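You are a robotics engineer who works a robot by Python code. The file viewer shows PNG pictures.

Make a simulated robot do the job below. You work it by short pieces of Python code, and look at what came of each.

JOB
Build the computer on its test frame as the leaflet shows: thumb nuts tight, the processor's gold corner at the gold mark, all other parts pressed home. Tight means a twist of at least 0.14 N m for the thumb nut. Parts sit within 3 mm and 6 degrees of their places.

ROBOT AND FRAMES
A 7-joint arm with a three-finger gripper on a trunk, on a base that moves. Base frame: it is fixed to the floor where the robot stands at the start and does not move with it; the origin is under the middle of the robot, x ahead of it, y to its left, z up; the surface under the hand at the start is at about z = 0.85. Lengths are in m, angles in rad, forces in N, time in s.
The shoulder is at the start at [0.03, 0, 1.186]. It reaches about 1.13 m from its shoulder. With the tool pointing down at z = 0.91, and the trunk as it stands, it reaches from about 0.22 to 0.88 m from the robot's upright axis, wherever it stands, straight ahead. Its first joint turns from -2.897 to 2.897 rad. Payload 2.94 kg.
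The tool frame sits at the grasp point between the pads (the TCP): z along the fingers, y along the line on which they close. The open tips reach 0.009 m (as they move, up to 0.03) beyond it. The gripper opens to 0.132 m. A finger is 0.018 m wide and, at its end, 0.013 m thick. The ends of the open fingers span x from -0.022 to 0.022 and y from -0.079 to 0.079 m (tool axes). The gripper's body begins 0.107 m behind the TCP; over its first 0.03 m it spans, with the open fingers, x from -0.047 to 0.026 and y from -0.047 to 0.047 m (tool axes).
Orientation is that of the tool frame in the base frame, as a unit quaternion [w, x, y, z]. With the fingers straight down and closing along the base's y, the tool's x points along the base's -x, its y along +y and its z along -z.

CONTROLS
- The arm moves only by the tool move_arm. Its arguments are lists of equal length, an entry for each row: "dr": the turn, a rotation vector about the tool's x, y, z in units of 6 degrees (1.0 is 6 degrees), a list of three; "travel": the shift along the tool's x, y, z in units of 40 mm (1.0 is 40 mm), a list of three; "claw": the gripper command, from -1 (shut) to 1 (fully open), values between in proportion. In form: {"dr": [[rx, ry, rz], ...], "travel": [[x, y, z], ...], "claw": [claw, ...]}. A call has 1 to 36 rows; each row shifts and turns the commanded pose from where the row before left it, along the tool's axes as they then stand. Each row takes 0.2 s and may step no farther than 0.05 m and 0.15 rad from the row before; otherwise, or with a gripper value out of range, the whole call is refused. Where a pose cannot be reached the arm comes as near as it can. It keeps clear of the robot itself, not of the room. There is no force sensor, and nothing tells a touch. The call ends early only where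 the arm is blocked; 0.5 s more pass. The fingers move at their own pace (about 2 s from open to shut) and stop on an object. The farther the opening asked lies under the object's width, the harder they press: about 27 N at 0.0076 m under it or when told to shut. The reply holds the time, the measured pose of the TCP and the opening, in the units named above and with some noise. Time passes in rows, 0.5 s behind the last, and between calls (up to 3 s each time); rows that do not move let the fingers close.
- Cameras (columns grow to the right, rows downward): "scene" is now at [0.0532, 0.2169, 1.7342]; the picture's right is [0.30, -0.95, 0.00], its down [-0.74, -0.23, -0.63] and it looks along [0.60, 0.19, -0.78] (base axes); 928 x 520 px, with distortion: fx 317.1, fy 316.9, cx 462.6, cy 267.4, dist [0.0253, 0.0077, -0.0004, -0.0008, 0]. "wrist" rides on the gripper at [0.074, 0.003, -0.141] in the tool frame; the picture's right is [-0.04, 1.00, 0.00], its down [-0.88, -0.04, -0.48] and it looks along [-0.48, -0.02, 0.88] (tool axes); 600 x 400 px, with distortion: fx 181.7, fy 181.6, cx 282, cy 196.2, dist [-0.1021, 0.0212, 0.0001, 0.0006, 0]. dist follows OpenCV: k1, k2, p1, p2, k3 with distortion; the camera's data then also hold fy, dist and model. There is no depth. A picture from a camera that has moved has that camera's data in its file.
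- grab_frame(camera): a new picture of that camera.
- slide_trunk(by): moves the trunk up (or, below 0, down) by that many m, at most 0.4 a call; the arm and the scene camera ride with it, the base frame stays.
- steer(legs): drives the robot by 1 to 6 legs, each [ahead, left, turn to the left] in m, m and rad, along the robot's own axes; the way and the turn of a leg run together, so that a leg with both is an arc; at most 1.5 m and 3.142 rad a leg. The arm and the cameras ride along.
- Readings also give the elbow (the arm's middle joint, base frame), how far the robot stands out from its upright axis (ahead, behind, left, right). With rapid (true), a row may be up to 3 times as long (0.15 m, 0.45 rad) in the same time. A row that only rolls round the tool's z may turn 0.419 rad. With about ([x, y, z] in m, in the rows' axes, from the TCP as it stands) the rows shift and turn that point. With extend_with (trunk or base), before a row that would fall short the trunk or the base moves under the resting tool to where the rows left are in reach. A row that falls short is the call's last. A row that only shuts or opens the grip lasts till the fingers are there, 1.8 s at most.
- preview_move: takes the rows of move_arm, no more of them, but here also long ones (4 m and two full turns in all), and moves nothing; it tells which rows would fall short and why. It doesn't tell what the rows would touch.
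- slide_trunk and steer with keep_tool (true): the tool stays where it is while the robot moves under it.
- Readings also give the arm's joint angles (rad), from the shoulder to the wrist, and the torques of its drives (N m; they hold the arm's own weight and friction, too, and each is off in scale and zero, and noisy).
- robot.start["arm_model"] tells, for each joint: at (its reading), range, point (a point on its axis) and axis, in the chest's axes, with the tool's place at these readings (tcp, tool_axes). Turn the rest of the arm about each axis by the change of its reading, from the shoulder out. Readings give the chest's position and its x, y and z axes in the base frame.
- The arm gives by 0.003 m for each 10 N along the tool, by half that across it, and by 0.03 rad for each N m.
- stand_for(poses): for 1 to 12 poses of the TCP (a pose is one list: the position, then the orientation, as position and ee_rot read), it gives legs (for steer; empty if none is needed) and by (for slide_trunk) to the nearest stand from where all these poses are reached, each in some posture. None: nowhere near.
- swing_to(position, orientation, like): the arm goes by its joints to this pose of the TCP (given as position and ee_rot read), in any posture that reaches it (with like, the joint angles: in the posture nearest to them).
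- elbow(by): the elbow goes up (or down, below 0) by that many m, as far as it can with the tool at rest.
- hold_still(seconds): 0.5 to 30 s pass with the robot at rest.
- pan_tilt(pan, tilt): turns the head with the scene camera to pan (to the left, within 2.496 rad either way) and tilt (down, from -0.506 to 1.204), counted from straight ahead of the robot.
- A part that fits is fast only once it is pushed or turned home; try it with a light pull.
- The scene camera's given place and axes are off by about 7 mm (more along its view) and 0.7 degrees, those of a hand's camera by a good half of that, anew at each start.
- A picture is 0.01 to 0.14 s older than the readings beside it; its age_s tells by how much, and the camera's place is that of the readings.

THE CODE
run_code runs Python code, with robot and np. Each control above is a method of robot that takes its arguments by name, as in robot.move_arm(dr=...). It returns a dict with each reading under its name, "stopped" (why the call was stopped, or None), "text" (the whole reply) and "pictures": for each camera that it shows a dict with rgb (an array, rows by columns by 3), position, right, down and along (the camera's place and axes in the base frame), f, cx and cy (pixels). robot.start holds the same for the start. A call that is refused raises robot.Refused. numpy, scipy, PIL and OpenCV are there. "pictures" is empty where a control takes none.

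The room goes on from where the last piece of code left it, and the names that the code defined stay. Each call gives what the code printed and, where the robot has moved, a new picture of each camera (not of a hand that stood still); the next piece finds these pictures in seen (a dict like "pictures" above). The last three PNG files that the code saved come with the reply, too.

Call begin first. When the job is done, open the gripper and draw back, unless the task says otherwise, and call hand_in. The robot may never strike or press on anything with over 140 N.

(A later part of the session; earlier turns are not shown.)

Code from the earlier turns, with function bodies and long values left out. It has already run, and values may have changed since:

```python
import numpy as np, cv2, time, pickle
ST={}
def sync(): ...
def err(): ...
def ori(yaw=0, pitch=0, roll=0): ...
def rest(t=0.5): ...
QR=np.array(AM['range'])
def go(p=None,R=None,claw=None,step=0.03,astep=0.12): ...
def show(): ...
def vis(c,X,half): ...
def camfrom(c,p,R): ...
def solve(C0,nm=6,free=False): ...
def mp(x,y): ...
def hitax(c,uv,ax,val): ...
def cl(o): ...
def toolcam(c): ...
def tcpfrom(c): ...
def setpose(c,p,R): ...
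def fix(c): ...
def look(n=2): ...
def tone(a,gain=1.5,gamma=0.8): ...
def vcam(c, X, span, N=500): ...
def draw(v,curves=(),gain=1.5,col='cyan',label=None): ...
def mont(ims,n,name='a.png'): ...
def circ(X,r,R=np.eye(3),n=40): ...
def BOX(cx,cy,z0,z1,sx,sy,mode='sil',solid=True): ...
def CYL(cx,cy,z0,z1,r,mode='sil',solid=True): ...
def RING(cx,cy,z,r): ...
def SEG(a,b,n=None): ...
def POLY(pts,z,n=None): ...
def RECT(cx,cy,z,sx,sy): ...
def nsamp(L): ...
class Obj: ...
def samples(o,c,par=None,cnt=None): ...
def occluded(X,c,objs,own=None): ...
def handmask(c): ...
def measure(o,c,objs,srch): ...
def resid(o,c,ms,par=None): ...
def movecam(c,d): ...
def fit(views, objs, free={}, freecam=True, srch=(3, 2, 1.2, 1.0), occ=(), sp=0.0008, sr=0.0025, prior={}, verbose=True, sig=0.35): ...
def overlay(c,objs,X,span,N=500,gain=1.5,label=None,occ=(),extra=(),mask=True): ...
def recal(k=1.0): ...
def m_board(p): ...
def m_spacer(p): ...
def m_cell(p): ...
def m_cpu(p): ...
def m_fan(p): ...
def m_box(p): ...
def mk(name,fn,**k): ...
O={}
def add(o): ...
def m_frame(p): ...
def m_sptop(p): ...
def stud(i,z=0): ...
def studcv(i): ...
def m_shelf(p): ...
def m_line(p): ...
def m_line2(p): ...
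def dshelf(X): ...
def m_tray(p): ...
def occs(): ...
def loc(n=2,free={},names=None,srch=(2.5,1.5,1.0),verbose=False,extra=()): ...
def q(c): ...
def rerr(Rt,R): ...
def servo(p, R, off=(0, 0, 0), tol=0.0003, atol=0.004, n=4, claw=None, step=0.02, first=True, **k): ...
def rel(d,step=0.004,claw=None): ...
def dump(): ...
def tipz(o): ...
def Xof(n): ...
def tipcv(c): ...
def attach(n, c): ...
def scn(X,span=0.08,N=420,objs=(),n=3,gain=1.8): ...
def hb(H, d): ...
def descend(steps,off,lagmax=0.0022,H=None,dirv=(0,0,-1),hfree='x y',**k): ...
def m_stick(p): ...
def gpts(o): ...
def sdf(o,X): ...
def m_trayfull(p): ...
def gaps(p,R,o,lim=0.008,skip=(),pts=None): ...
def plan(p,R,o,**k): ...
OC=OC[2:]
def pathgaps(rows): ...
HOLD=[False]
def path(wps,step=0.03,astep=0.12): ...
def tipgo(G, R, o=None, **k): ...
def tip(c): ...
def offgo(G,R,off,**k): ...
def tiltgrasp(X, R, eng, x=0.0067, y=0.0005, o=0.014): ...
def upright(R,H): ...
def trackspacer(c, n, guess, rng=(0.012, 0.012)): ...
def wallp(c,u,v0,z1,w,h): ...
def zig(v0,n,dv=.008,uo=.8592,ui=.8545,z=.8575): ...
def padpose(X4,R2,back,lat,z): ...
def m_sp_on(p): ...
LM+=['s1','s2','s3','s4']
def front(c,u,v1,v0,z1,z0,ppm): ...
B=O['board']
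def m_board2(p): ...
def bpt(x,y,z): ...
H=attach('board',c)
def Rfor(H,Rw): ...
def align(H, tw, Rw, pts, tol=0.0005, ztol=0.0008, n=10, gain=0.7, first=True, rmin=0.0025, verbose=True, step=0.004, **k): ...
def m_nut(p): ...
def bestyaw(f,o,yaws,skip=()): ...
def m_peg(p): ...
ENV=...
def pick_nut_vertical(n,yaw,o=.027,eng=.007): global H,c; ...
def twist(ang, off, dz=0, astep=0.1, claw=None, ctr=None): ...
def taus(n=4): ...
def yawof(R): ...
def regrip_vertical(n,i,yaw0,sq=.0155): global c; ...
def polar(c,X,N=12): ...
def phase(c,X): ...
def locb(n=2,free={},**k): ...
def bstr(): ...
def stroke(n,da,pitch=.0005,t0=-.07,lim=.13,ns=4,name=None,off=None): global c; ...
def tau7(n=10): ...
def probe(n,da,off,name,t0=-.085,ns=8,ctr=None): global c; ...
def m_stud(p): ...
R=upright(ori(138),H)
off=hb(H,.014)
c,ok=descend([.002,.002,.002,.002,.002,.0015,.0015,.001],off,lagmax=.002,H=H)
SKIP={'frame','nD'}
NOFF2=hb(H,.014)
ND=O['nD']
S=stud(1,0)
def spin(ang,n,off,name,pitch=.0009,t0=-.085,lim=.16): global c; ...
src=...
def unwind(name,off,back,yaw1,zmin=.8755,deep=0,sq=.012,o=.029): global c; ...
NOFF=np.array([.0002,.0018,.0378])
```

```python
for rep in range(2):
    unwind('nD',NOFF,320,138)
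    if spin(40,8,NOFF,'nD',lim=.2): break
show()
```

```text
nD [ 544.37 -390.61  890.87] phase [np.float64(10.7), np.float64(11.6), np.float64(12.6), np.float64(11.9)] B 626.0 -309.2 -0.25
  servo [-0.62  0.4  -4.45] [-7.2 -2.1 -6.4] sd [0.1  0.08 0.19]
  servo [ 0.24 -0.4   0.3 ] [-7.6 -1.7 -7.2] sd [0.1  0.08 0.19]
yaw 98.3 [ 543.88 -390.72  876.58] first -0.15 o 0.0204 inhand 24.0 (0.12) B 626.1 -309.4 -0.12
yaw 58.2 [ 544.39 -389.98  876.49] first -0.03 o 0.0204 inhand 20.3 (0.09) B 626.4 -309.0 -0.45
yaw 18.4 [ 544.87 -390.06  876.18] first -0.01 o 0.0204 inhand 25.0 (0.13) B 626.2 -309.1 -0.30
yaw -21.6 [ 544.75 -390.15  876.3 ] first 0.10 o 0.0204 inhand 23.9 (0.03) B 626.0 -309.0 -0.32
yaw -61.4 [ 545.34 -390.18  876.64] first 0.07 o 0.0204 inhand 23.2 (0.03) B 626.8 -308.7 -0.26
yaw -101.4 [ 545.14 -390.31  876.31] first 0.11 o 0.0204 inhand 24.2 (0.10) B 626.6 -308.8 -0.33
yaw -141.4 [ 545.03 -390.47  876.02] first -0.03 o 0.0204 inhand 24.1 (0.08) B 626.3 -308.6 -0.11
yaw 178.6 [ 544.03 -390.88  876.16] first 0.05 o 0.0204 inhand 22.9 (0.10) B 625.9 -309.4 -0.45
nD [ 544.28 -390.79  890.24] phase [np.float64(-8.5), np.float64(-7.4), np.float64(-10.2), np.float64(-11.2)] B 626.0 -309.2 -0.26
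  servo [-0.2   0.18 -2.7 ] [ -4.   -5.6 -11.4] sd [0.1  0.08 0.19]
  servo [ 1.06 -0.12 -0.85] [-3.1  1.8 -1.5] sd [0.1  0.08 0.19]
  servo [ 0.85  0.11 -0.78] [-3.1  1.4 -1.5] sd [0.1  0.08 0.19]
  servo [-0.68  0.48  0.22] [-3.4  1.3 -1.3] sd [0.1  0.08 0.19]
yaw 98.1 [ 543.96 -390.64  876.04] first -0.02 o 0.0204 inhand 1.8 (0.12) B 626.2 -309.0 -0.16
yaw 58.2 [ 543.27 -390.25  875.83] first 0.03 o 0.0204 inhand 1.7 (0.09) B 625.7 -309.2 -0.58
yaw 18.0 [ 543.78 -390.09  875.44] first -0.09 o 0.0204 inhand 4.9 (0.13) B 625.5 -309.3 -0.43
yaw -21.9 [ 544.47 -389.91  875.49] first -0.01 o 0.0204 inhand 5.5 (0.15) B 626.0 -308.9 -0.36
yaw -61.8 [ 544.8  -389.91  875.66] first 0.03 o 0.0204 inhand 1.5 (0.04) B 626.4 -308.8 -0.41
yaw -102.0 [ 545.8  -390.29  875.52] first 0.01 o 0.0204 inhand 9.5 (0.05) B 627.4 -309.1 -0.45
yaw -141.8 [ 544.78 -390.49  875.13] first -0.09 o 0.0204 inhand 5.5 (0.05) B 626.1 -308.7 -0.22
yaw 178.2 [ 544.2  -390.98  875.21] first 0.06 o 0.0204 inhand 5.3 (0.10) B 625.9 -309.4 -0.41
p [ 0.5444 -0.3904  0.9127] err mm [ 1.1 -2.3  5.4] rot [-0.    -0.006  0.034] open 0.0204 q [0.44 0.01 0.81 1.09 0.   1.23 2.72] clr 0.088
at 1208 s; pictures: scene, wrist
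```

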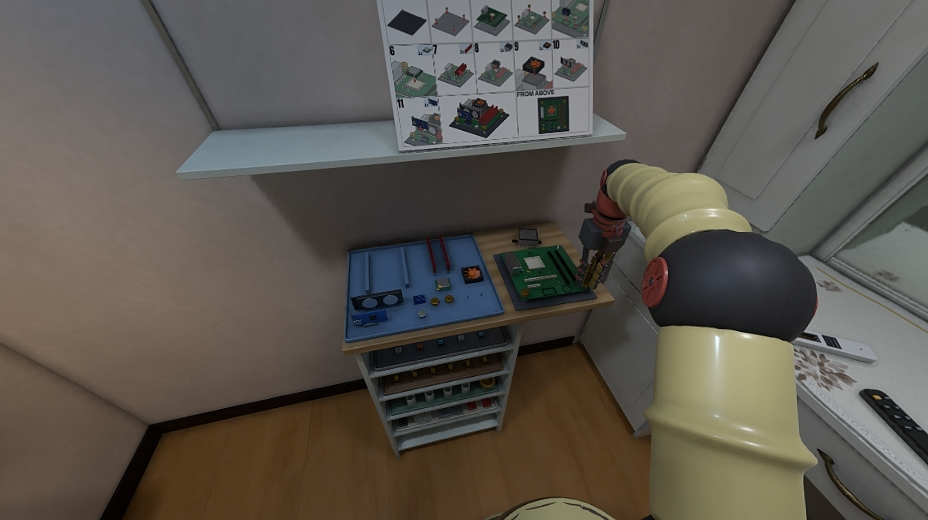

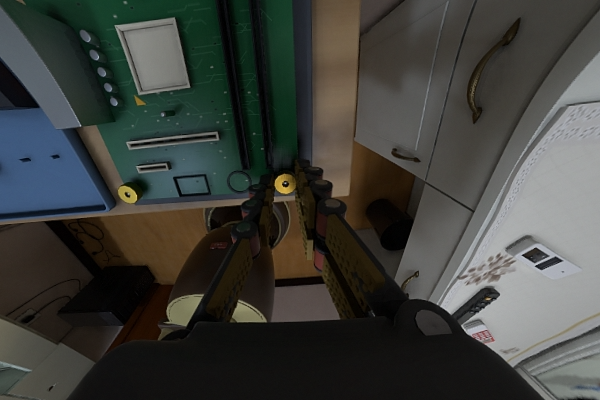

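```python
unwind('nD',NOFF,320,138)
r=spin(40,4,NOFF,'nD',lim=.2,pitch=.0004)
if not r: r=spin(16,10,NOFF,'nD',lim=.2,pitch=.0002)
show()
```

```text
nD [ 544.28 -390.75  889.67] phase [np.float64(3.8), np.float64(4.7), np.float64(3.1), np.float64(3.8)] B 626.0 -309.1 -0.26
  servo [-0.41  0.22 -2.64] [-0.4  4.3 -8.6] sd [0.1  0.08 0.19]
  servo [-0.45 -0.26 -0.88] [-0.5  4.5 -4.8] sd [0.1  0.08 0.2 ]
  servo [0.62 0.15 0.83] [-0.5  4.7 -4.5] sd [0.09 0.08 0.19]
  servo [0.53 0.14 0.8 ] [-0.3  4.7 -4.4] sd [0.09 0.08 0.19]
yaw 98.1 [ 543.6  -390.47  875.24] first -0.01 o 0.02 inhand 15.8 (0.09) B 626.0 -309.4 -0.20
yaw 58.5 [ 543.62 -389.71  874.99] first -0.06 o 0.02 inhand 19.1 (0.07) B 625.6 -309.0 -0.40
yaw 18.4 [ 544.51 -390.06  874.65] first 0.08 o 0.02 inhand 14.0 (0.07) B 625.7 -309.6 -0.37
yaw -21.2 [ 545.04 -390.11  874.79] first 0.10 o 0.02 inhand 17.6 (0.07) B 626.0 -309.1 -0.33
yaw -37.2 [ 544.82 -390.3   875.22] first 0.17 o 0.02 inhand 18.9 (0.01) B 626.0 -309.0 -0.32
yaw -53.5 [ 544.46 -390.33  875.44] first 0.07 o 0.02 inhand 20.8 (0.12) B 626.0 -309.2 -0.38
yaw -69.5 [ 544.86 -390.06  875.23] first 0.09 o 0.02 inhand 13.5 (0.05) B 626.2 -308.6 -0.20
yaw -85.6 [ 544.28 -390.35  875.29] first 0.08 o 0.02 inhand 2.8 (0.05) B 626.0 -309.3 -0.52
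yaw -101.6 [ 545.05 -391.19  875.72] first 0.01 o 0.02 inhand 5.0 (0.12) B 626.6 -310.0 -0.39
yaw -117.2 [ 545.63 -390.27  875.8 ] first 0.01 o 0.02 inhand 13.0 (0.11) B 626.6 -308.9 -0.19
yaw -133.1 [ 545.41 -390.36  876.05] first 0.04 o 0.02 inhand 18.4 (0.10) B 626.0 -308.8 -0.25
yaw -149.3 [ 545.61 -390.9   876.15] first 0.21 o 0.02 inhand 22.9 (0.12) B 626.1 -309.0 -0.25
p [ 0.5455 -0.3896  0.914 ] err mm [ 3.4 -1.3  6.7] rot [ 0.002 -0.011  0.04 ] open 0.02 q [ 0.45 -0.02  0.85  1.06  0.01  1.23  2.15] clr 0.088
at 1239 s; pictures: scene, wrist
```

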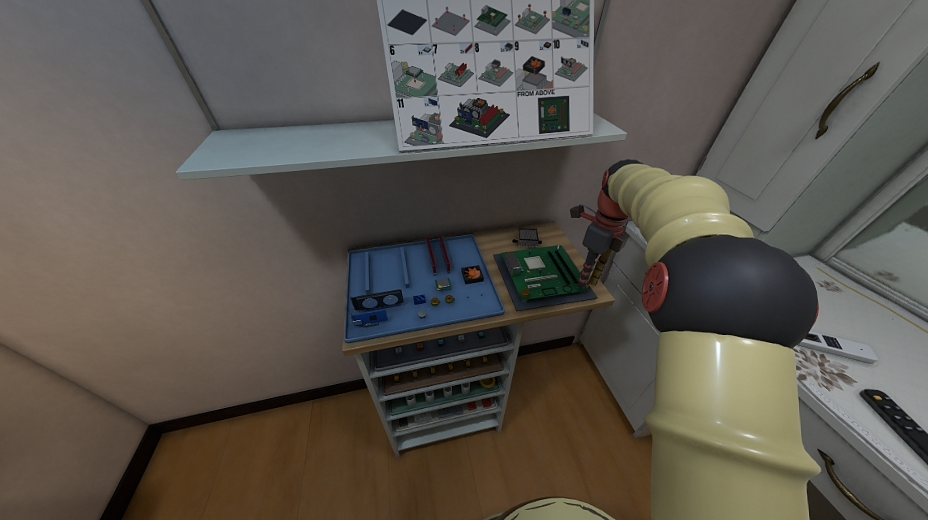

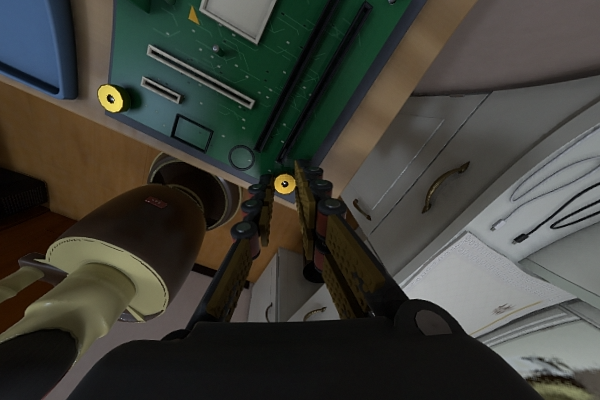

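```python
rel([0,0,.001]); go(claw=cl(.029)); HOLD[0]=False; rel([0,0,.012])
sync(); ST['bp']=np.zeros(3); ST['ba']=np.zeros(3)
V=[]
for k in range(4):
    twist(225/4,NOFF,astep=.14); V.append(locb(3))
show()
fit(V,[O[k] for k in LM if k!='frame']+[ND],{'nD':'x y z','board':'x y rz'},srch=(2,1.2,1),sp=.0007,sr=.0025,occ=OC)
print([round(phase(v,Xof('nD'))[0],1) for v in V])
S=Xof('nD').copy(); S[2]=.872
for y in (85,80,75,60,45,30): print(y,gaps(S-ori(y)@NOFF,ori(y),.0205,skip=SKIP),gaps(S-ori(y)@NOFF,ori(y),.027,skip=SKIP))
```

```text
p [ 0.5453 -0.3911  0.926 ] err mm [-1.8  0.5  0.2] rot [0.007 0.006 0.001] open 0.0296 q [ 0.44  0.02  0.78  1.07 -0.01  1.27 -1.76] clr 0.080
board x=626.05(0.14) y=-309.13(0.14) rz=-0.28(0.05)d n 1436 med 0.14
nD x=544.08(0.20) y=-390.38(0.18) z=889.88(0.32) n 174 med 0.21
[np.float64(-7.9), np.float64(-8.7), np.float64(-7.9), np.float64(-10.0)]
85 {'board': 1.9, 's1': 6.9} {'board': 1.9}
80 {'board': 2.8, 's1': 6.6} {'board': 3.4}
75 {'board': 4.0, 's1': 6.4} {'board': 4.0}
60 {'board': 4.5, 's1': 5.6} {'board': 4.0, 's1': 7.7}
45 {'board': 4.5, 's1': 4.9} {'board': 2.9, 's1': 7.3}
30 {'board': 1.4, 's1': 4.4} {'board': 4.0, 's1': 7.0}
at 1250 s; pictures: scene, wrist
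```

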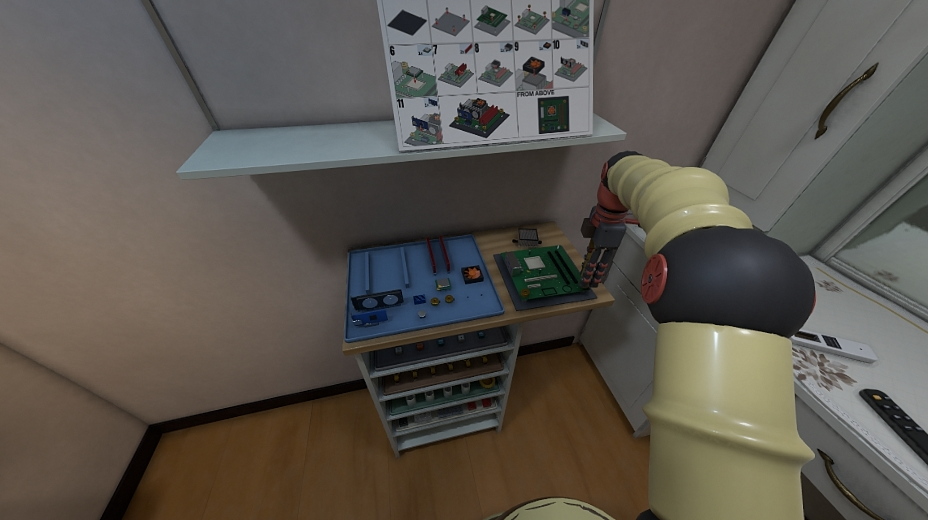

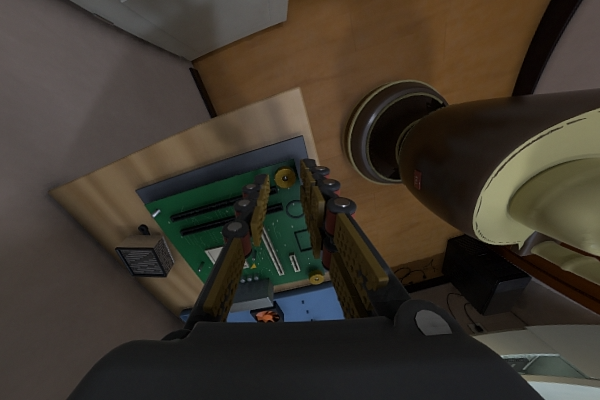

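```python
NB=[a for a in LM if a!='frame']
go(claw=cl(.026))
c=servo(S+[0,0,.014],ori(78),off=NOFF,tol=.0008,n=2,step=.01,names=NB)
c=servo(S,ori(78),off=NOFF,tol=.0006,n=3,step=.004,names=NB)
go(claw=-1); HOLD[0]=True; rest(.5); c=locb(4); print(phase(c,Xof('nD')),err())
probe(10,4,NOFF,'nD',ns=2)
```

```text
servo [ 0.45 -0.56 -1.25] [-0.8 -0.7 -1.9] sd [0.17 0.17 0.31]
  servo [ 0.5  -0.37 -0.19] [-1.7 -4.2  2.6] sd [0.16 0.17 0.31]
  servo [ 0.84 -0.14 -0.53] [-2.3 -5.5  2.6] sd [0.16 0.18 0.31]
  servo [-0.11  0.56  0.59] [-1.8 -4.6  3.3] sd [0.16 0.18 0.31]
  servo [-0.41  0.28 -0.92] [-2.3 -3.8  3.2] sd [0.17 0.18 0.31]
  servo [ 0.43 -0.43  0.22] [-1.9 -4.6  3.3] sd [0.16 0.18 0.31]
(np.float64(-12.491420805229266), np.float64(0.03746728048513047)) (array([-0.0015,  0.0004,  0.0013]), array([ 0.0062,  0.0087, -0.001 ]))
yaw 74.0 [ 542.7 -389.6  872.1] first 0.21 early 0.165 late 0.155 lag 0.5 o 0.0201 ph -14.6 (0.06) B 625.4 -308.7 -0.41
yaw 70.2 [ 542.9 -390.2  871.9] first 0.14 early 0.155 late 0.155 lag 6.5 o 0.0201 ph 13.2 (0.09) B 625.5 -309.2 -0.34
yaw 66.2 [ 543.3 -390.3  872.3] first 0.23 early 0.165 late 0.165 lag 8.4 o 0.0201 ph -14.8 (0.05) B 626.0 -309.1 -0.31
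yaw 62.2 [ 543.2 -390.3  872.2] first 0.18 early 0.175 late 0.105 lag 7.5 o 0.0201 ph 10.1 (0.04) B 625.7 -309.2 -0.33
yaw 58.3 [ 544.1 -389.   872.2] first 0.04 early 0.165 late 0.085 lag 5.1 o 0.0201 ph 10.7 (0.11) B 626.1 -308.3 -0.34
yaw 54.4 [ 544.2 -389.   871.8] first 0.18 early -0.035 late 0.085 lag 6.8 o 0.0201 ph 10.6 (0.17) B 626.0 -308.3 -0.34
yaw 50.1 [ 544.3 -389.4  871.7] first 0.17 early 0.145 late -0.025 lag 8.5 o 0.0201 ph 8.7 (0.16) B 625.9 -308.6 -0.42
yaw 46.3 [ 544.1 -389.5  871.6] first 0.08 early 0.215 late 0.125 lag 5.6 o 0.0201 ph 7.2 (0.11) B 625.7 -308.6 -0.30
yaw 42.1 [ 544.6 -390.2  871.5] first 0.11 early 0.045 late 0.005 lag 3.8 o 0.0201 ph 8.9 (0.07) B 626.0 -309.1 -0.37
yaw 38.3 [ 544.5 -389.8  871.4] first 0.06 early 0.065 late 0.115 lag 5.3 o 0.0201 ph 10.8 (0.09) B 625.9 -308.8 -0.39
at 1271 s; pictures: scene, wrist
```

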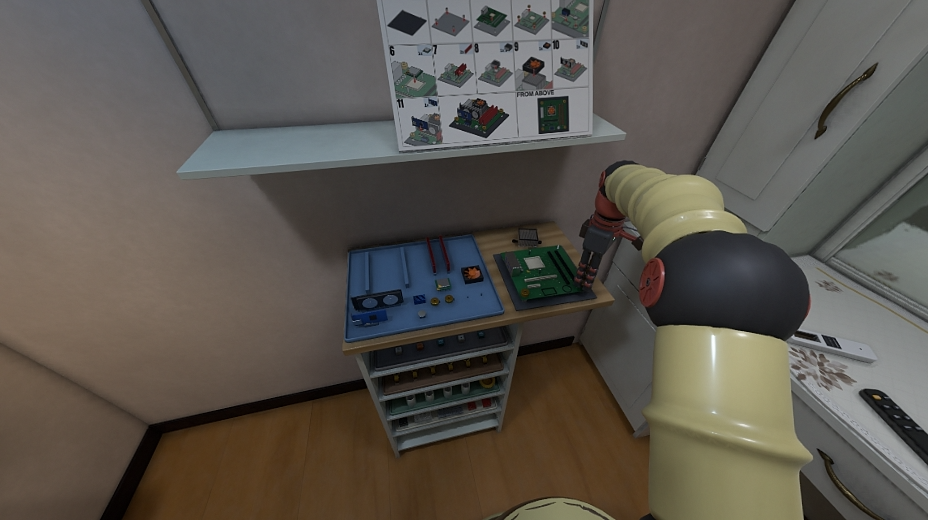

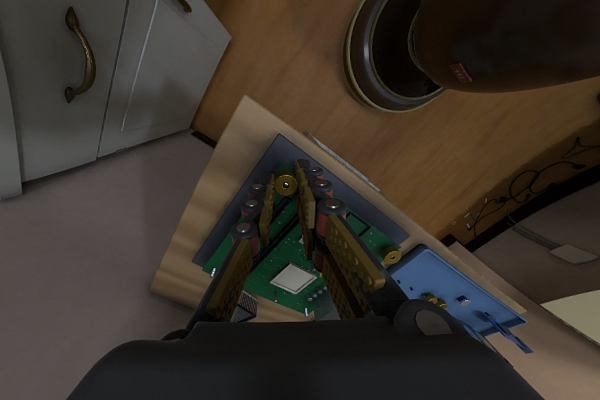

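```python
go(claw=cl(.028)); HOLD[0]=False; rel([0,0,.014])
FOFF=np.array([-.0062,.0007,.0378])
S=Xof('nD').copy(); S[2]=.8715
for y in list(range(-190,141,10)): print(y,gaps(S-ori(y)@FOFF,ori(y),.0205,skip=SKIP|{'s1'}),gaps(S-ori(y)@FOFF,ori(y),.027,skip=SKIP|{'s1'}))
```

```text
-190 {'board': -1.5} {'board': -2.0}
-180 {'board': -1.5} {'board': -1.6}
-170 {'board': 0.5} {'board': 1.1}
-160 {'board': 3.0} {'board': 3.5}
-150 {'board': 4.0} {'board': 3.5}
-140 {'board': -0.6} {'board': 1.8}
-130 {'board': -1.5} {'board': -2.0}
-120 {'board': -1.5} {'board': -2.0}
-110 {'board': -1.5} {'board': -2.0}
-100 {'board': -1.5} {'board': -2.0}
-90 {'board': -1.5} {'board': -2.0}
-80 {'board': -1.5} {'board': -2.0}
-70 {'board': -1.1} {'board': -0.9}
-60 {'board': -1.5} {'board': -2.0}
-50 {'board': -1.5} {'board': -2.0}
-40 {'board': -1.5} {'board': -2.0}
-30 {'board': -1.5} {'board': -2.0}
-20 {'board': -1.5} {'board': -2.0}
-10 {'board': -1.5} {'board': -2.0}
0 {'board': -1.5} {'board': -2.0}
10 {'board': -0.3} {'board': 0.2}
20 {'board': 2.0} {'board': 3.1}
30 {'board': 4.0} {'board': 3.5}
40 {'board': 4.0} {'board': 3.5}
50 {'board': 4.0} {'board': 3.5}
60 {'board': 4.0} {'board': 3.5}
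70 {'board': 4.0} {'board': 3.5}
80 {'board': 4.0} {'board': 3.5}
90 {'board': 4.0} {'board': 3.5}
100 {'board': 3.3} {'board': 2.7}
110 {'board': -0.6} {'board': -1.7}
120 {'board': -1.5} {'board': -2.0}
130 {'board': -1.5} {'board': -2.0}
140 {'board': -1.5} {'board': -2.0}
at 1273 s; pictures: scene, wrist
```

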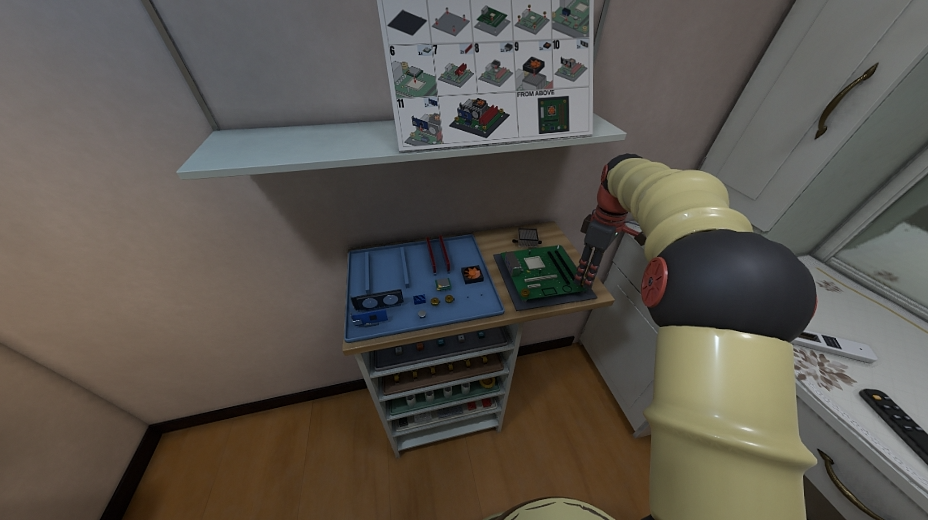

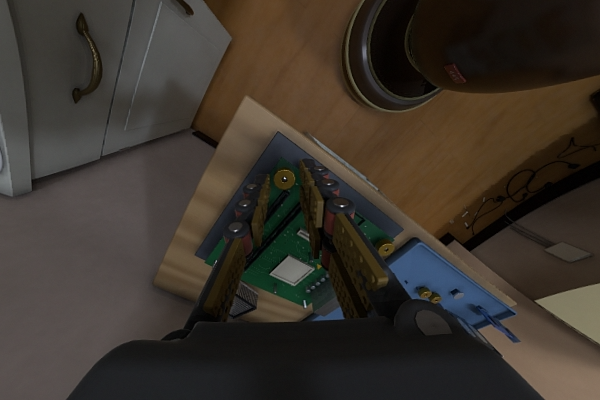

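```python
c=servo(S+[0,0,.014],ori(88),off=FOFF,tol=.0008,n=2,step=.01,names=NB,claw=cl(.026))
print(phase(c,Xof('nD')))
c=servo(S,ori(88),off=FOFF,tol=.0006,n=3,step=.004,names=NB)
go(claw=-1); HOLD[0]=True; rest(.5); c=locb(4); print(phase(c,Xof('nD')),err(),ST['open'])
probe(12,4,FOFF,'nD',ns=2)
mont([draw(vcam(c,Xof('nD'),.06,600),tipcv(c))],1)
```

```text
servo [ 0.04 -1.63  0.31] [-2.1  2.6 -3. ] sd [0.17 0.17 0.3 ]
  servo [ 0.01  0.24 -0.67] [-1.7  2.7 -1.2] sd [0.17 0.18 0.3 ]
(np.float64(8.97760180001489), np.float64(0.08912877972934627))
  servo [0.19 0.05 0.52] [ 7.1  0.2 -0.7] sd [0.16 0.17 0.29]
(np.float64(7.742122848314651), np.float64(0.09739241923483523)) (array([-0.0013,  0.0013,  0.0013]), array([-0.0018,  0.0065, -0.0027])) 0.0215
yaw 84.3 [ 544.3 -390.8  870.7] first 0.11 early 0.065 late 0.135 lag 3.9 o 0.0215 ph 5.3 (0.08) B 625.9 -309.1 -0.24
yaw 80.4 [ 544.2 -391.1  870.8] first 0.07 early 0.085 late 0.045 lag 4.9 o 0.0215 ph 8.7 (0.08) B 625.9 -309.3 -0.28
yaw 76.3 [ 543.9 -391.8  870.6] first 0.08 early 0.035 late 0.085 lag -0.9 o 0.0216 ph 7.0 (0.10) B 625.9 -309.2 -0.28
yaw 72.2 [ 543.4 -391.3  871. ] first -0.09 early 0.005 late -0.065 lag 0.7 o 0.0214 ph 9.7 (0.10) B 625.8 -308.5 -0.41
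yaw 68.1 [ 543.5 -391.5  870.8] first -0.02 early 0.035 late -0.105 lag -1.7 o 0.0208 ph 8.9 (0.09) B 625.9 -308.8 -0.37
yaw 64.1 [ 544.2 -391.5  871. ] first -0.06 early -0.145 late -0.095 lag -1.2 o 0.0202 ph -1.5 (0.03) B 626.4 -309.0 -0.35
yaw 60.2 [ 543.8 -391.   870.9] first 0.17 early 0.095 late 0.085 lag 3.5 o 0.0202 ph -0.1 (0.05) B 625.7 -308.9 -0.36
yaw 56.5 [ 544.  -390.3  870.6] first 0.16 early 0.105 late 0.055 lag 9.6 o 0.0202 ph 3.2 (0.08) B 625.7 -308.4 -0.28
yaw 52.3 [ 543.2 -390.8  870.6] first 0.15 early 0.075 late 0.065 lag 2.8 o 0.0202 ph -3.0 (0.13) B 624.9 -309.0 -0.33
yaw 48.3 [ 543.6 -391.5  871. ] first 0.20 early 0.165 late 0.135 lag 8.5 o 0.0202 ph -3.9 (0.08) B 625.6 -309.6 -0.34
yaw 44.4 [ 543.1 -390.4  870.7] first 0.21 early 0.155 late 0.105 lag 8.4 o 0.0202 ph -7.7 (0.07) B 625.0 -308.7 -0.46
yaw 40.3 [ 544.1 -390.4  870.2] first 0.23 early 0.145 late 0.195 lag 10.5 o 0.0202 ph -9.8 (0.09) B 625.4 -308.8 -0.28
at 1298 s; pictures: scene, wrist, a.png
```

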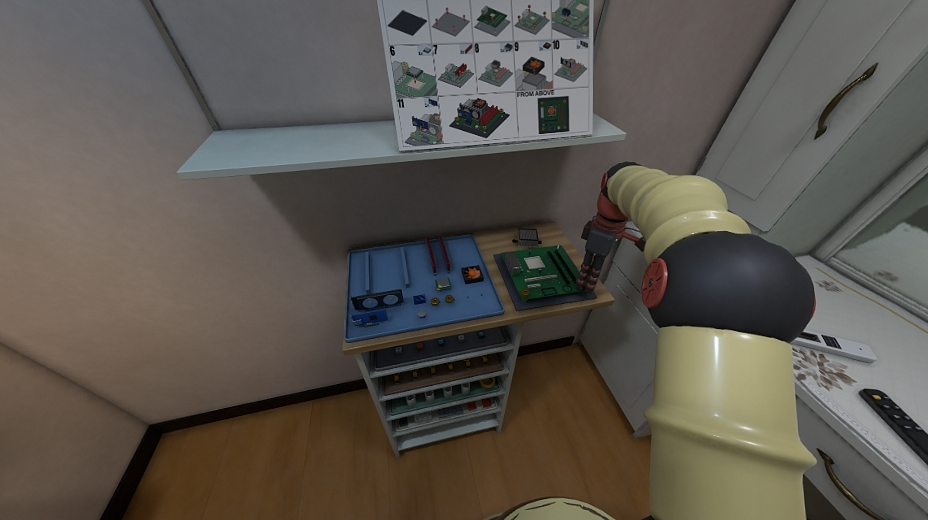

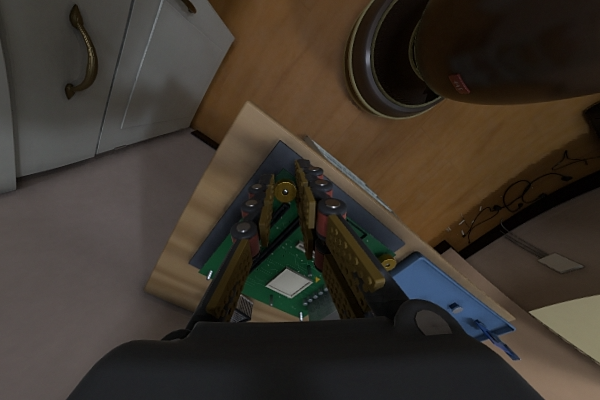

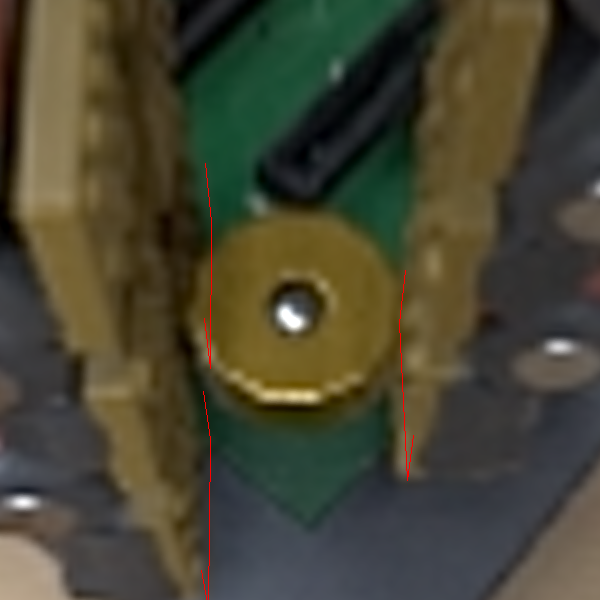

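```python
go(claw=cl(.027)); HOLD[0]=False
twist(36,FOFF); c=servo(S,ori(76),off=FOFF,tol=.0006,n=3,first=False,names=NB); print(phase(c,Xof('nD')))
go(claw=-1); HOLD[0]=True; rest(.5); c=locb(4); print(phase(c,Xof('nD')),err(),ST['open'])
probe(9,4,FOFF,'nD',ns=2)
```

```text
servo [ 0.09 -0.01  1.71] [ 6.1 -3.6  1.9] sd [0.17 0.2  0.33]
  servo [-0.02  0.44 -0.78] [ 6.6 -3.5  1.9] sd [0.17 0.2  0.33]
  servo [-0.19  0.16 -0.43] [ 6.7 -4.1  1.9] sd [0.17 0.2  0.33]
(np.float64(-9.895987020133857), np.float64(0.0386558764752787))
(np.float64(11.878501718572432), np.float64(0.11011819982177834)) (array([-0.002 , -0.0002,  0.0011]), array([-0.0042,  0.0043, -0.001 ])) 0.0212
yaw 72.1 [ 543.8 -391.3  871.6] first 0.18 early 0.155 late 0.165 lag 3.5 o 0.0212 ph 11.6 (0.04) B 625.6 -309.4 -0.36
yaw 68.5 [ 543.2 -390.9  871.6] first 0.27 early 0.075 late 0.155 lag 6.7 o 0.0216 ph 5.6 (0.08) B 625.0 -309.1 -0.33
yaw 64.2 [ 544.3 -390.6  871.8] first 0.23 early 0.205 late 0.185 lag 1.6 o 0.0216 ph 4.7 (0.14) B 626.0 -308.7 -0.29
yaw 60.4 [ 544.2 -390.8  871.3] first 0.23 early 0.095 late 0.075 lag 6.3 o 0.0216 ph 7.6 (0.07) B 625.8 -309.0 -0.27
yaw 56.5 [ 544.5 -390.6  871.4] first 0.23 early 0.155 late 0.015 lag 6.7 o 0.0219 ph 5.8 (0.12) B 626.1 -309.2 -0.34
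yaw 52.1 [ 544.7 -389.6  871.3] first 0.12 early 0.135 late 0.045 lag -0.0 o 0.0219 ph 5.8 (0.07) B 625.9 -308.7 -0.35
yaw 48.2 [ 544.3 -390.5  871.3] first 0.20 early 0.115 late 0.075 lag 1.3 o 0.0219 ph 10.5 (0.08) B 625.7 -309.2 -0.31
yaw 44.2 [ 544.  -390.9  871.1] first 0.07 early 0.105 late 0.105 lag -1.6 o 0.0218 ph 8.5 (0.09) B 625.8 -309.3 -0.45
yaw 40.1 [ 544.1 -390.5  870.6] first -0.15 early -0.015 late -0.095 lag -5.6 o 0.0214 ph 8.3 (0.07) B 625.5 -309.2 -0.33
at 1318 s; pictures: scene, wrist
```

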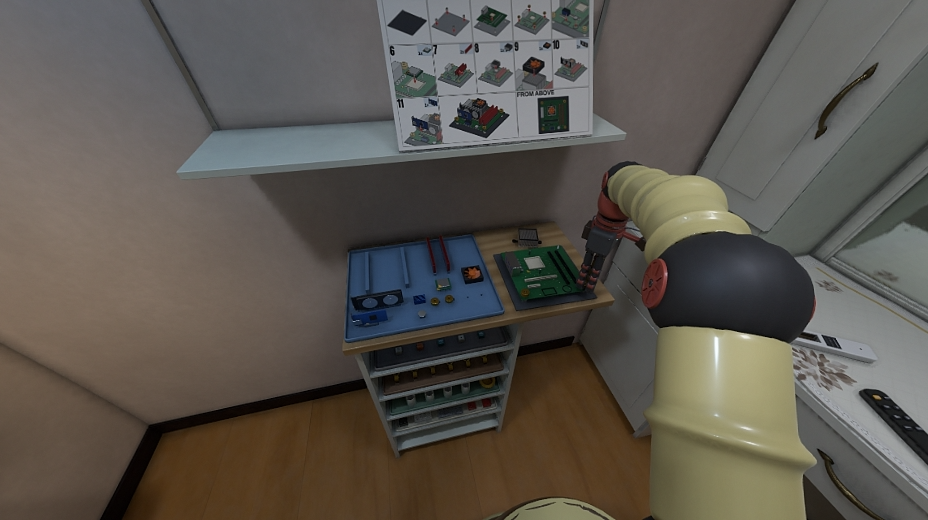

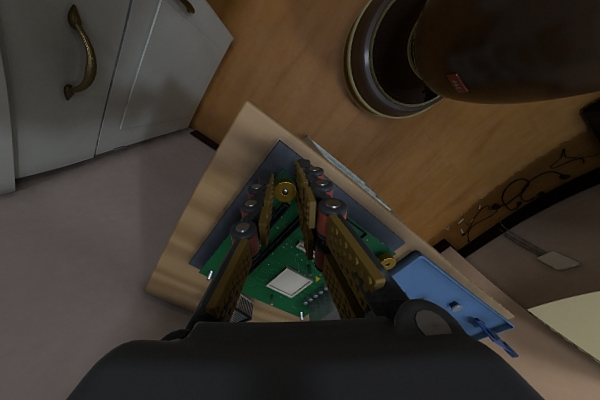

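```python
go(claw=cl(.028)); HOLD[0]=False; rel([0,0,.014]); SKIP=set(); rel([0,0,.03],step=.015)
go(R=ori(0),astep=.14)
LM.append('nD'); NB=[a for a in LM if a!='frame']; dump()
print([ (o.name) for o in OC],list(O.keys()))
def nutoff(pitch,x0,eng,o=.0205,y0=.0007):
    # nut top centre in tool axes, for a tip that lies eng under the nut's top on the nut's axis
    up=ori(0,pitch).T@[0,0,1.]
    return np.array([x0,y0,tipz(o)])+up*eng
def scan(i,ztop,pitch,x0,eng,yaws,oo=(.0205,.026)):
    X=stud(i,0); X[2]=ztop; out=[]; off=nutoff(pitch,x0,eng)
    for y in yaws:
        R=ori(y,pitch); p=X-R@off; g={}
        for o in oo:
            for k,v in gaps(p,R,o,lim=.009,skip={'frame','s0','s1','s2','s3'}).items(): g[k]=min(g.get(k,99),v)
        sh=(dshelf(p-.268*R[:,2])[0]-.046)*1000
        out.append((y,min(g.values()) if g else 9,sh))
    return out
def runs(out,gmin=1.2,smin=9):
    R_=[];cur=[]
    for y,g,s in out:
        if g>=gmin and s>=smin: cur.append(y)
        else:
            if cur: R_.append((cur[0],cur[-1]))
            cur=[]
    if cur: R_.append((cur[0],cur[-1]))
    return R_
t=time.time()
for i in (2,3):
    for pitch in (17,20,24,28,32,-17,-20,-24,-28,-32):
        for x0 in (.0065,-.0065):
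            print(i,pitch,x0,[runs(scan(i,.889,pitch,x0,e,range(-300,121,10) if pitch<0 else range(-150,151,10))) for e in (.006,.008)])
print(time.time()-t)
```

```text
['gpu', 'nic', 'rim'] ['frame', 'board', 'nA', 'nB', 'nC', 'nD', 's1', 's2', 's3', 's4', 'cell', 'cpu', 'fan', 'chip', 'ram1', 'ram2', 'hs']
2 17 0.0065 [[(0, 0)], []]
2 17 -0.0065 [[], []]
2 20 0.0065 [[(-30, -10)], []]
2 20 -0.0065 [[], []]
2 24 0.0065 [[(-40, -20)], []]
2 24 -0.0065 [[], []]
2 28 0.0065 [[], []]
2 28 -0.0065 [[(-140, -120)], []]
2 32 0.0065 [[], []]
2 32 -0.0065 [[(-130, -130)], []]
2 -17 0.0065 [[], []]
2 -17 -0.0065 [[(-180, -180)], []]
2 -20 0.0065 [[], []]
2 -20 -0.0065 [[(-180, -150)], []]
2 -24 0.0065 [[], []]
2 -24 -0.0065 [[], []]
2 -28 0.0065 [[], []]
2 -28 -0.0065 [[], [(-40, -30)]]
2 -32 0.0065 [[], []]
2 -32 -0.0065 [[(-40, -20)], []]
3 17 0.0065 [[], []]
3 17 -0.0065 [[], []]
3 20 0.0065 [[(-40, -20)], []]
3 20 -0.0065 [[], []]
3 24 0.0065 [[], []]
3 24 -0.0065 [[], []]
3 28 0.0065 [[], [(-150, -150), (120, 150)]]
3 28 -0.0065 [[(110, 140)], [(120, 140)]]
3 32 0.0065 [[(100, 140)], [(130, 140)]]
3 32 -0.0065 [[(110, 140)], [(120, 130)]]
3 -17 0.0065 [[], []]
3 -17 -0.0065 [[(-190, -160)], [(-180, -160)]]
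3 -20 0.0065 [[], []]
3 -20 -0.0065 [[(-210, -160)], [(-160, -160)]]
3 -24 0.0065 [[], []]
3 -24 -0.0065 [[(-180, -160)], [(-160, -160)]]
3 -28 0.0065 [[(-80, -10)], [(-50, -50)]]
3 -28 -0.0065 [[(-160, -160), (-110, -110)], [(-160, -160), (-60, -30)]]
3 -32 0.0065 [[(-60, -20)], []]
3 -32 -0.0065 [[(-160, -160), (-110, -100), (-60, -20)], []]
138.1705300807953
at 1323 s; pictures: scene, wrist
```

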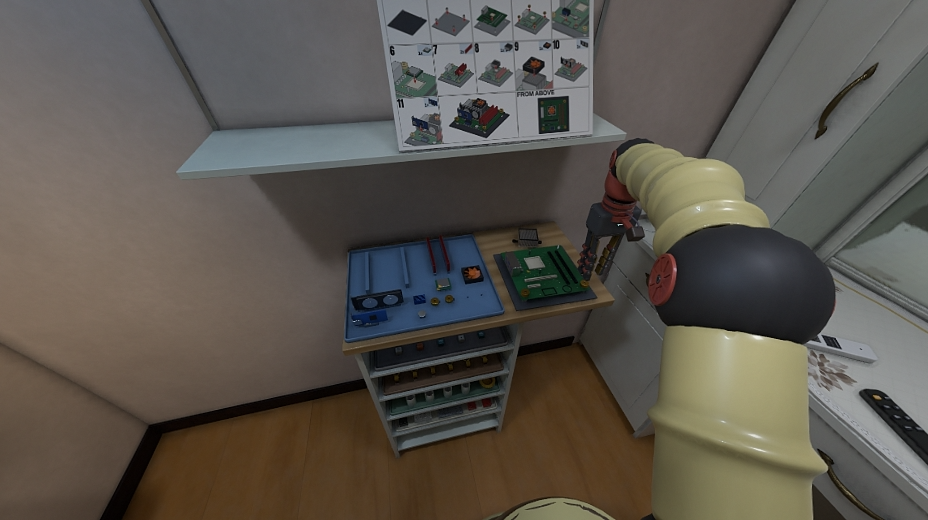

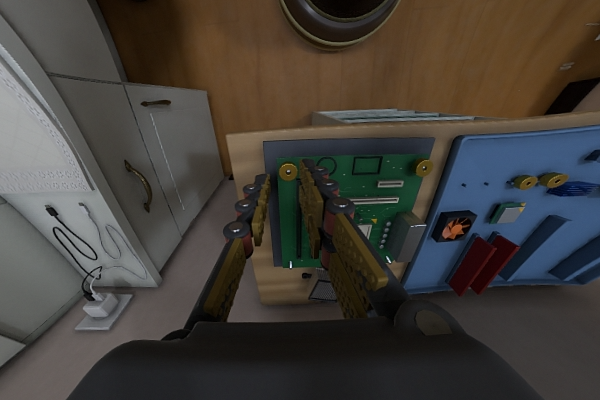

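```python
GP={o:gpts(o) for o in (.0205,.025)}
for o in GP: GP[o]=GP[o][GP[o][:,2]>-.03]
def gmin(p,R):
    return min(min(sdf(ob,p+GP[o]@R.T).min() for ob in (B,O['hs'])) for o in GP)*1000
def maxeng(i,pitch,x0,y,ztop=.889,roll=0):
    X=stud(i,0); X[2]=ztop; R=ori(y,pitch,roll); best=0
    for e in (4,5,6,7,7.5,8,9):
        p=X-R@nutoff(pitch,x0,e/1000)
        if gmin(p,R)<.8: break
        best=e
    return best,(dshelf(p-.268*R[:,2])[0]-.046)*1000
t=time.time()
for i in (2,3):
  for sg in (1,-1):
    ys=np.arange(-60,61,10)-(180 if sg<0 else 0); print('stud',i,'yaw      ',' '.join('%7d'%y for y in ys))
    for pitch in (16,18,20,23):
        for x0 in (.0075,):
            print('   pitch',sg*pitch,'x0',sg*x0,' '.join('%3.1f/%3d'%maxeng(i,sg*pitch,sg*x0,y) for y in ys))
print(time.time()-t, QR)
```

```text
stud 2 yaw           -60     -50     -40     -30     -20     -10       0      10      20      30      40      50      60
   pitch 16 x0 0.0075 0.0/-15 9.0/ -9 9.0/ -5 9.0/ -1 8.0/  2 8.0/  4 8.0/  5 8.0/  4 0.0/  0 0.0/ -4 0.0/ -9 0.0/-13 0.0/-15
   pitch 18 x0 0.0075 0.0/-12 8.0/ -4 9.0/  0 8.0/  6 8.0/ 10 8.0/ 13 8.0/ 15 7.5/ 13 0.0/  8 0.0/  3 0.0/ -2 0.0/ -8 0.0/-12
   pitch 20 x0 0.0075 0.0/ -8 5.0/ -1 8.0/  7 8.0/ 14 7.5/ 19 7.5/ 22 7.5/ 24 4.0/ 21 0.0/ 17 0.0/ 12 0.0/  5 0.0/ -2 0.0/ -7
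   pitch 23 x0 0.0075 0.0/ -1 0.0/  6 8.0/ 19 7.0/ 26 7.0/ 33 6.0/ 37 5.0/ 38 0.0/ 36 0.0/ 32 0.0/ 25 0.0/ 17 0.0/  7 0.0/  0
stud 2 yaw          -240    -230    -220    -210    -200    -190    -180    -170    -160    -150    -140    -130    -120
   pitch -16 x0 -0.0075 0.0/-15 0.0/-14 0.0/-10 5.0/ -4 8.0/  1 8.0/  4 8.0/  5 8.0/  5 8.0/  2 8.0/  0 8.0/ -4 0.0/-13 0.0/-15
   pitch -18 x0 -0.0075 0.0/-12 0.0/ -9 0.0/ -3 0.0/  2 5.0/  8 7.5/ 13 8.0/ 15 8.0/ 14 8.0/ 11 8.0/  7 8.0/  2 0.0/ -7 0.0/-11
   pitch -20 x0 -0.0075 0.0/ -8 0.0/ -3 0.0/  3 0.0/ 10 0.0/ 16 4.0/ 20 7.5/ 24 7.5/ 23 7.5/ 20 7.5/ 15 7.5/  8 0.0/ -1 0.0/ -7
   pitch -23 x0 -0.0075 0.0/ -1 0.0/  5 0.0/ 15 0.0/ 23 0.0/ 30 0.0/ 35 6.0/ 38 6.0/ 37 6.0/ 34 6.0/ 27 0.0/ 17 0.0/  8 0.0/  0
stud 3 yaw           -60     -50     -40     -30     -20     -10       0      10      20      30      40      50      60
   pitch 16 x0 0.0075 8.0/-10 8.0/ -7 8.0/ -3 8.0/  1 8.0/  5 8.0/  7 0.0/  5 0.0/  4 0.0/  2 0.0/ -1 0.0/ -6 5.0/ -9 7.0/-11
   pitch 18 x0 0.0075 8.0/ -6 8.0/ -2 8.0/  3 8.0/  9 8.0/ 14 8.0/ 17 0.0/ 15 0.0/ 14 0.0/ 11 0.0/  6 0.0/  0 5.0/ -4 7.0/ -7
   pitch 20 x0 0.0075 7.5/ -3 7.5/  2 7.5/ 10 7.5/ 17 7.5/ 22 7.5/ 26 0.0/ 25 0.0/ 24 0.0/ 21 0.0/ 15 0.0/  8 5.0/  1 7.0/ -3
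   pitch 23 x0 0.0075 6.0/  3 6.0/ 11 6.0/ 20 6.0/ 29 6.0/ 36 6.0/ 40 0.0/ 41 0.0/ 39 0.0/ 35 0.0/ 29 0.0/ 20 4.0/ 11 6.0/  4
stud 3 yaw          -240    -230    -220    -210    -200    -190    -180    -170    -160    -150    -140    -130    -120
   pitch -16 x0 -0.0075 8.0/-10 8.0/ -8 8.0/ -3 8.0/  0 8.0/  4 8.0/  7 8.0/  8 9.0/  8 9.0/  6 9.0/  2 6.0/ -3 6.0/ -8 6.0/-11
   pitch -18 x0 -0.0075 8.0/ -7 8.0/ -3 8.0/  2 8.0/  8 8.0/ 13 8.0/ 17 8.0/ 18 8.0/ 17 9.0/ 15 9.0/ 10 6.0/  3 6.0/ -2 6.0/ -7
   pitch -20 x0 -0.0075 7.5/ -3 7.5/  1 7.5/  9 7.5/ 16 7.5/ 22 7.5/ 26 7.5/ 27 8.0/ 27 9.0/ 24 9.0/ 19 6.0/ 11 6.0/  3 6.0/ -3
   pitch -23 x0 -0.0075 6.0/  2 6.0/ 10 6.0/ 20 6.0/ 29 6.0/ 36 6.0/ 40 7.0/ 42 7.0/ 41 9.0/ 38 8.0/ 32 6.0/ 23 6.0/ 13 6.0/  4
6.09812331199646 [[-2.8623  2.8623]
 [-1.4661  2.0595]
 [-0.4538  1.6581]
 [ 0.0349  2.5656]
 [-2.8623  2.8623]
 [-2.0071  2.0071]
 [-3.002   3.002 ]]
at 1323 s; pictures: none, as the robot has not moved
```

```python
V=[]
X=(Xof('nA')+Xof('nB'))/2
go(claw=cl(.06))
for y,p in ((0,0),(-90,-10),(-150,-20)):
    tipgo(X+[0,0,.055],ori(y,p),astep=.14); V.append(loc(3,names=NB)); show()
fit(V,[O[k] for k in NB],{'nA':'x y','nB':'x y'},srch=(2,1.2,1),sp=.0007,sr=.0025,occ=OC)
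mont([overlay(v,[O[k] for k in NB],X-[0,0,.007],.11,N=600) for v in V],3)
```

```text
p [ 0.5811 -0.0144  0.9511] err mm [-1.4  1.7  0.2] rot [-0.002  0.001 -0.003] open 0.06 q [-0.2  -0.04  0.8   1.08 -0.    1.29  0.2 ] clr 0.042
p [ 0.5821 -0.0202  0.9491] err mm [-0.5  1.1 -1.3] rot [-0.003  0.002 -0.005] open 0.06 q [-0.12 -0.06  0.81  1.1   0.18  1.26  1.63] clr 0.041
p [ 0.5746 -0.0198  0.9514] err mm [0.9 1.5 2.3] rot [-0.     0.001 -0.001] open 0.06 q [-0.13 -0.3   0.88  1.35  0.17  0.88  2.65] clr 0.072
nA x=580.29(0.12) y=3.92(0.11) n 152 med 0.20
nB x=582.07(0.12) y=-33.43(0.12) n 160 med 0.19
at 1333 s; pictures: scene, wrist, a.png
```

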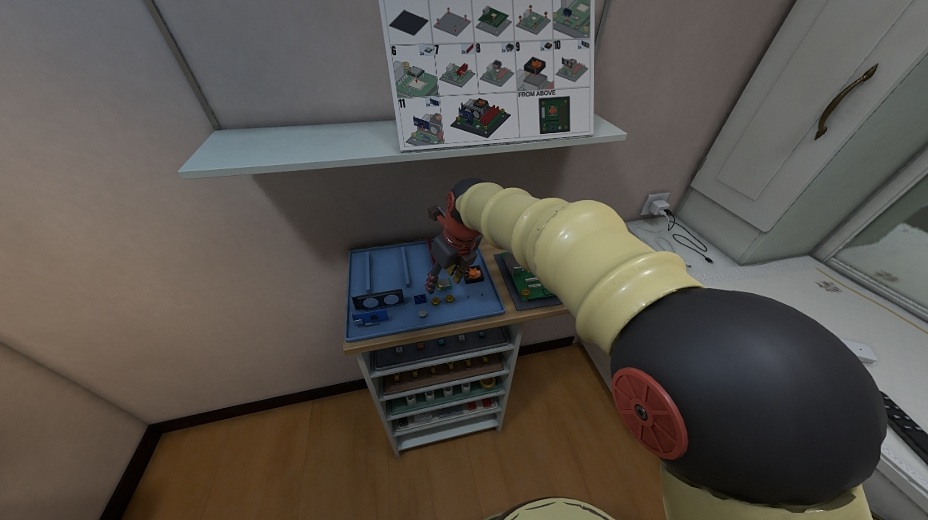

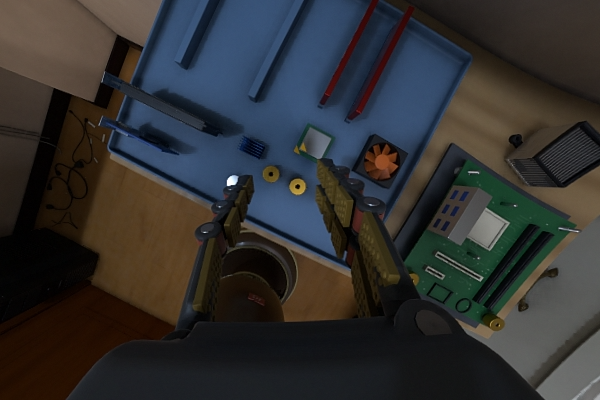

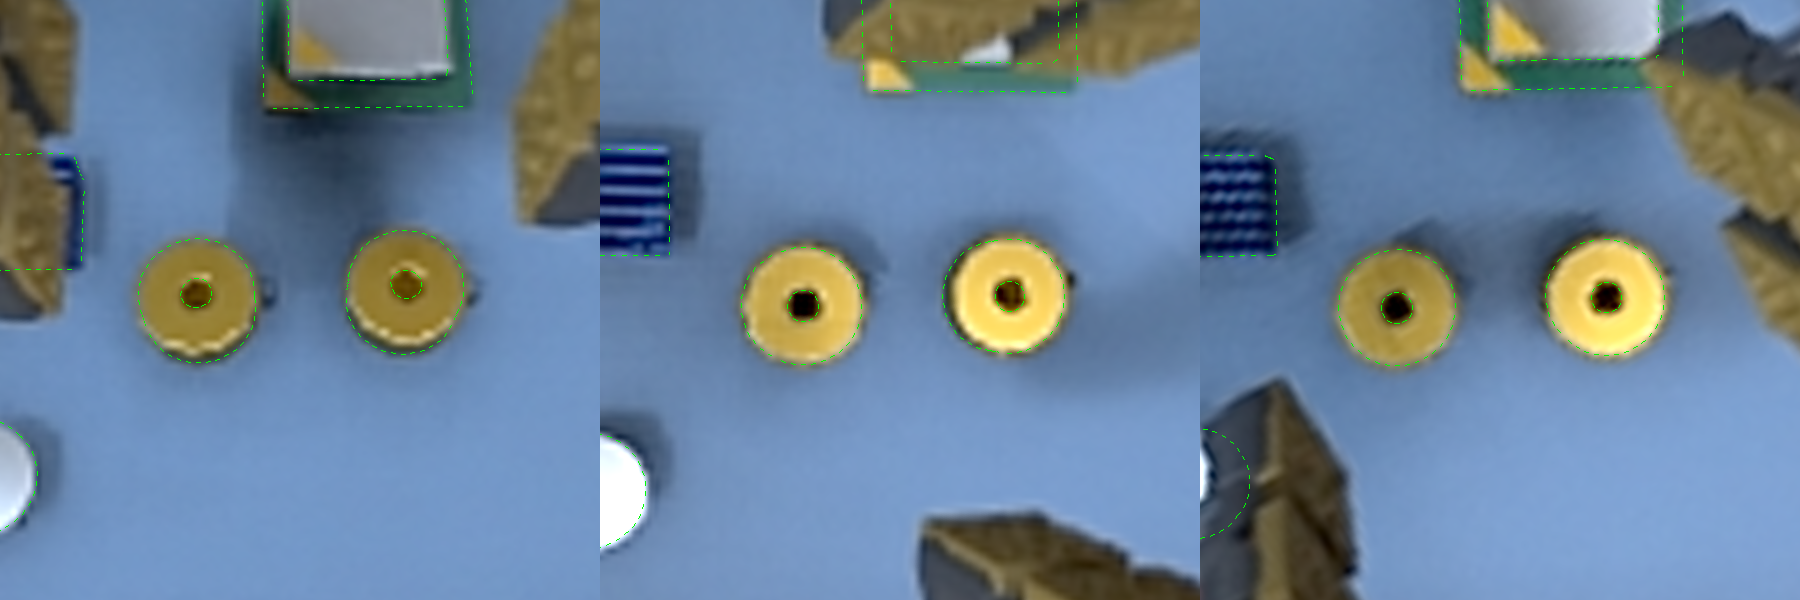

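```python
def m_peg(p): return [CYL(0,0,-.008,0,.002,'none')]
for n in('nA','nB'):
    X=Xof(n); ENV.append(mk('peg'+n,m_peg,x=X[0]*1000+1.5,y=X[1]*1000-12.5,z=860.5))
for n in ('nB','nA'):
    X=Xof(n); off=nutoff(-20,-.0068,.007,o=.0205)
    print(n,[(y,g,k) for y,g,k in bestyaw(lambda y:(X-ori(y,-20)@off,ori(y,-20)),.027,range(-170,171,10),skip={n,'floor'}) if g>1])
    print(gaps(X-ori(-90,-20)@off,ori(-90,-20),.027))
```

```text
nB [(-120, 2.2, 'peg1'), (-110, 4.2, 'peg1'), (-100, 4.5, 'table'), (-90, 4.5, 'table'), (-80, 3.5, 'nA'), (-70, 1.8, 'nA'), (-60, 1.4, 'nA'), (60, 2.9, 'pegnA'), (70, 4.5, 'table'), (80, 4.5, 'table'), (90, 4.5, 'table'), (100, 4.5, 'table'), (110, 4.5, 'table'), (120, 4.5, 'table'), (130, 4.5, 'table'), (140, 3.7, 'pegnB'), (150, 3.4, 'pegnB'), (160, 1.3, 'pegnB')]
{'floor': 1.7, 'table': 4.5, 'nA': 7.8, 'nB': 2.5}
nA [(-120, 1.6, 'peg0'), (-110, 3.2, 'chip'), (-100, 2.0, 'chip'), (-90, 1.4, 'chip'), (50, 2.2, 'nB'), (60, 4.5, 'table'), (70, 4.5, 'table'), (80, 4.5, 'table'), (90, 4.5, 'table'), (100, 3.5, 'nB'), (110, 1.8, 'nB'), (120, 1.4, 'nB')]
{'floor': 1.7, 'table': 4.5, 'peg0': 7.8, 'nA': 2.5, 'chip': 1.4}
at 1333 s; pictures: none, as the robot has not moved
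```

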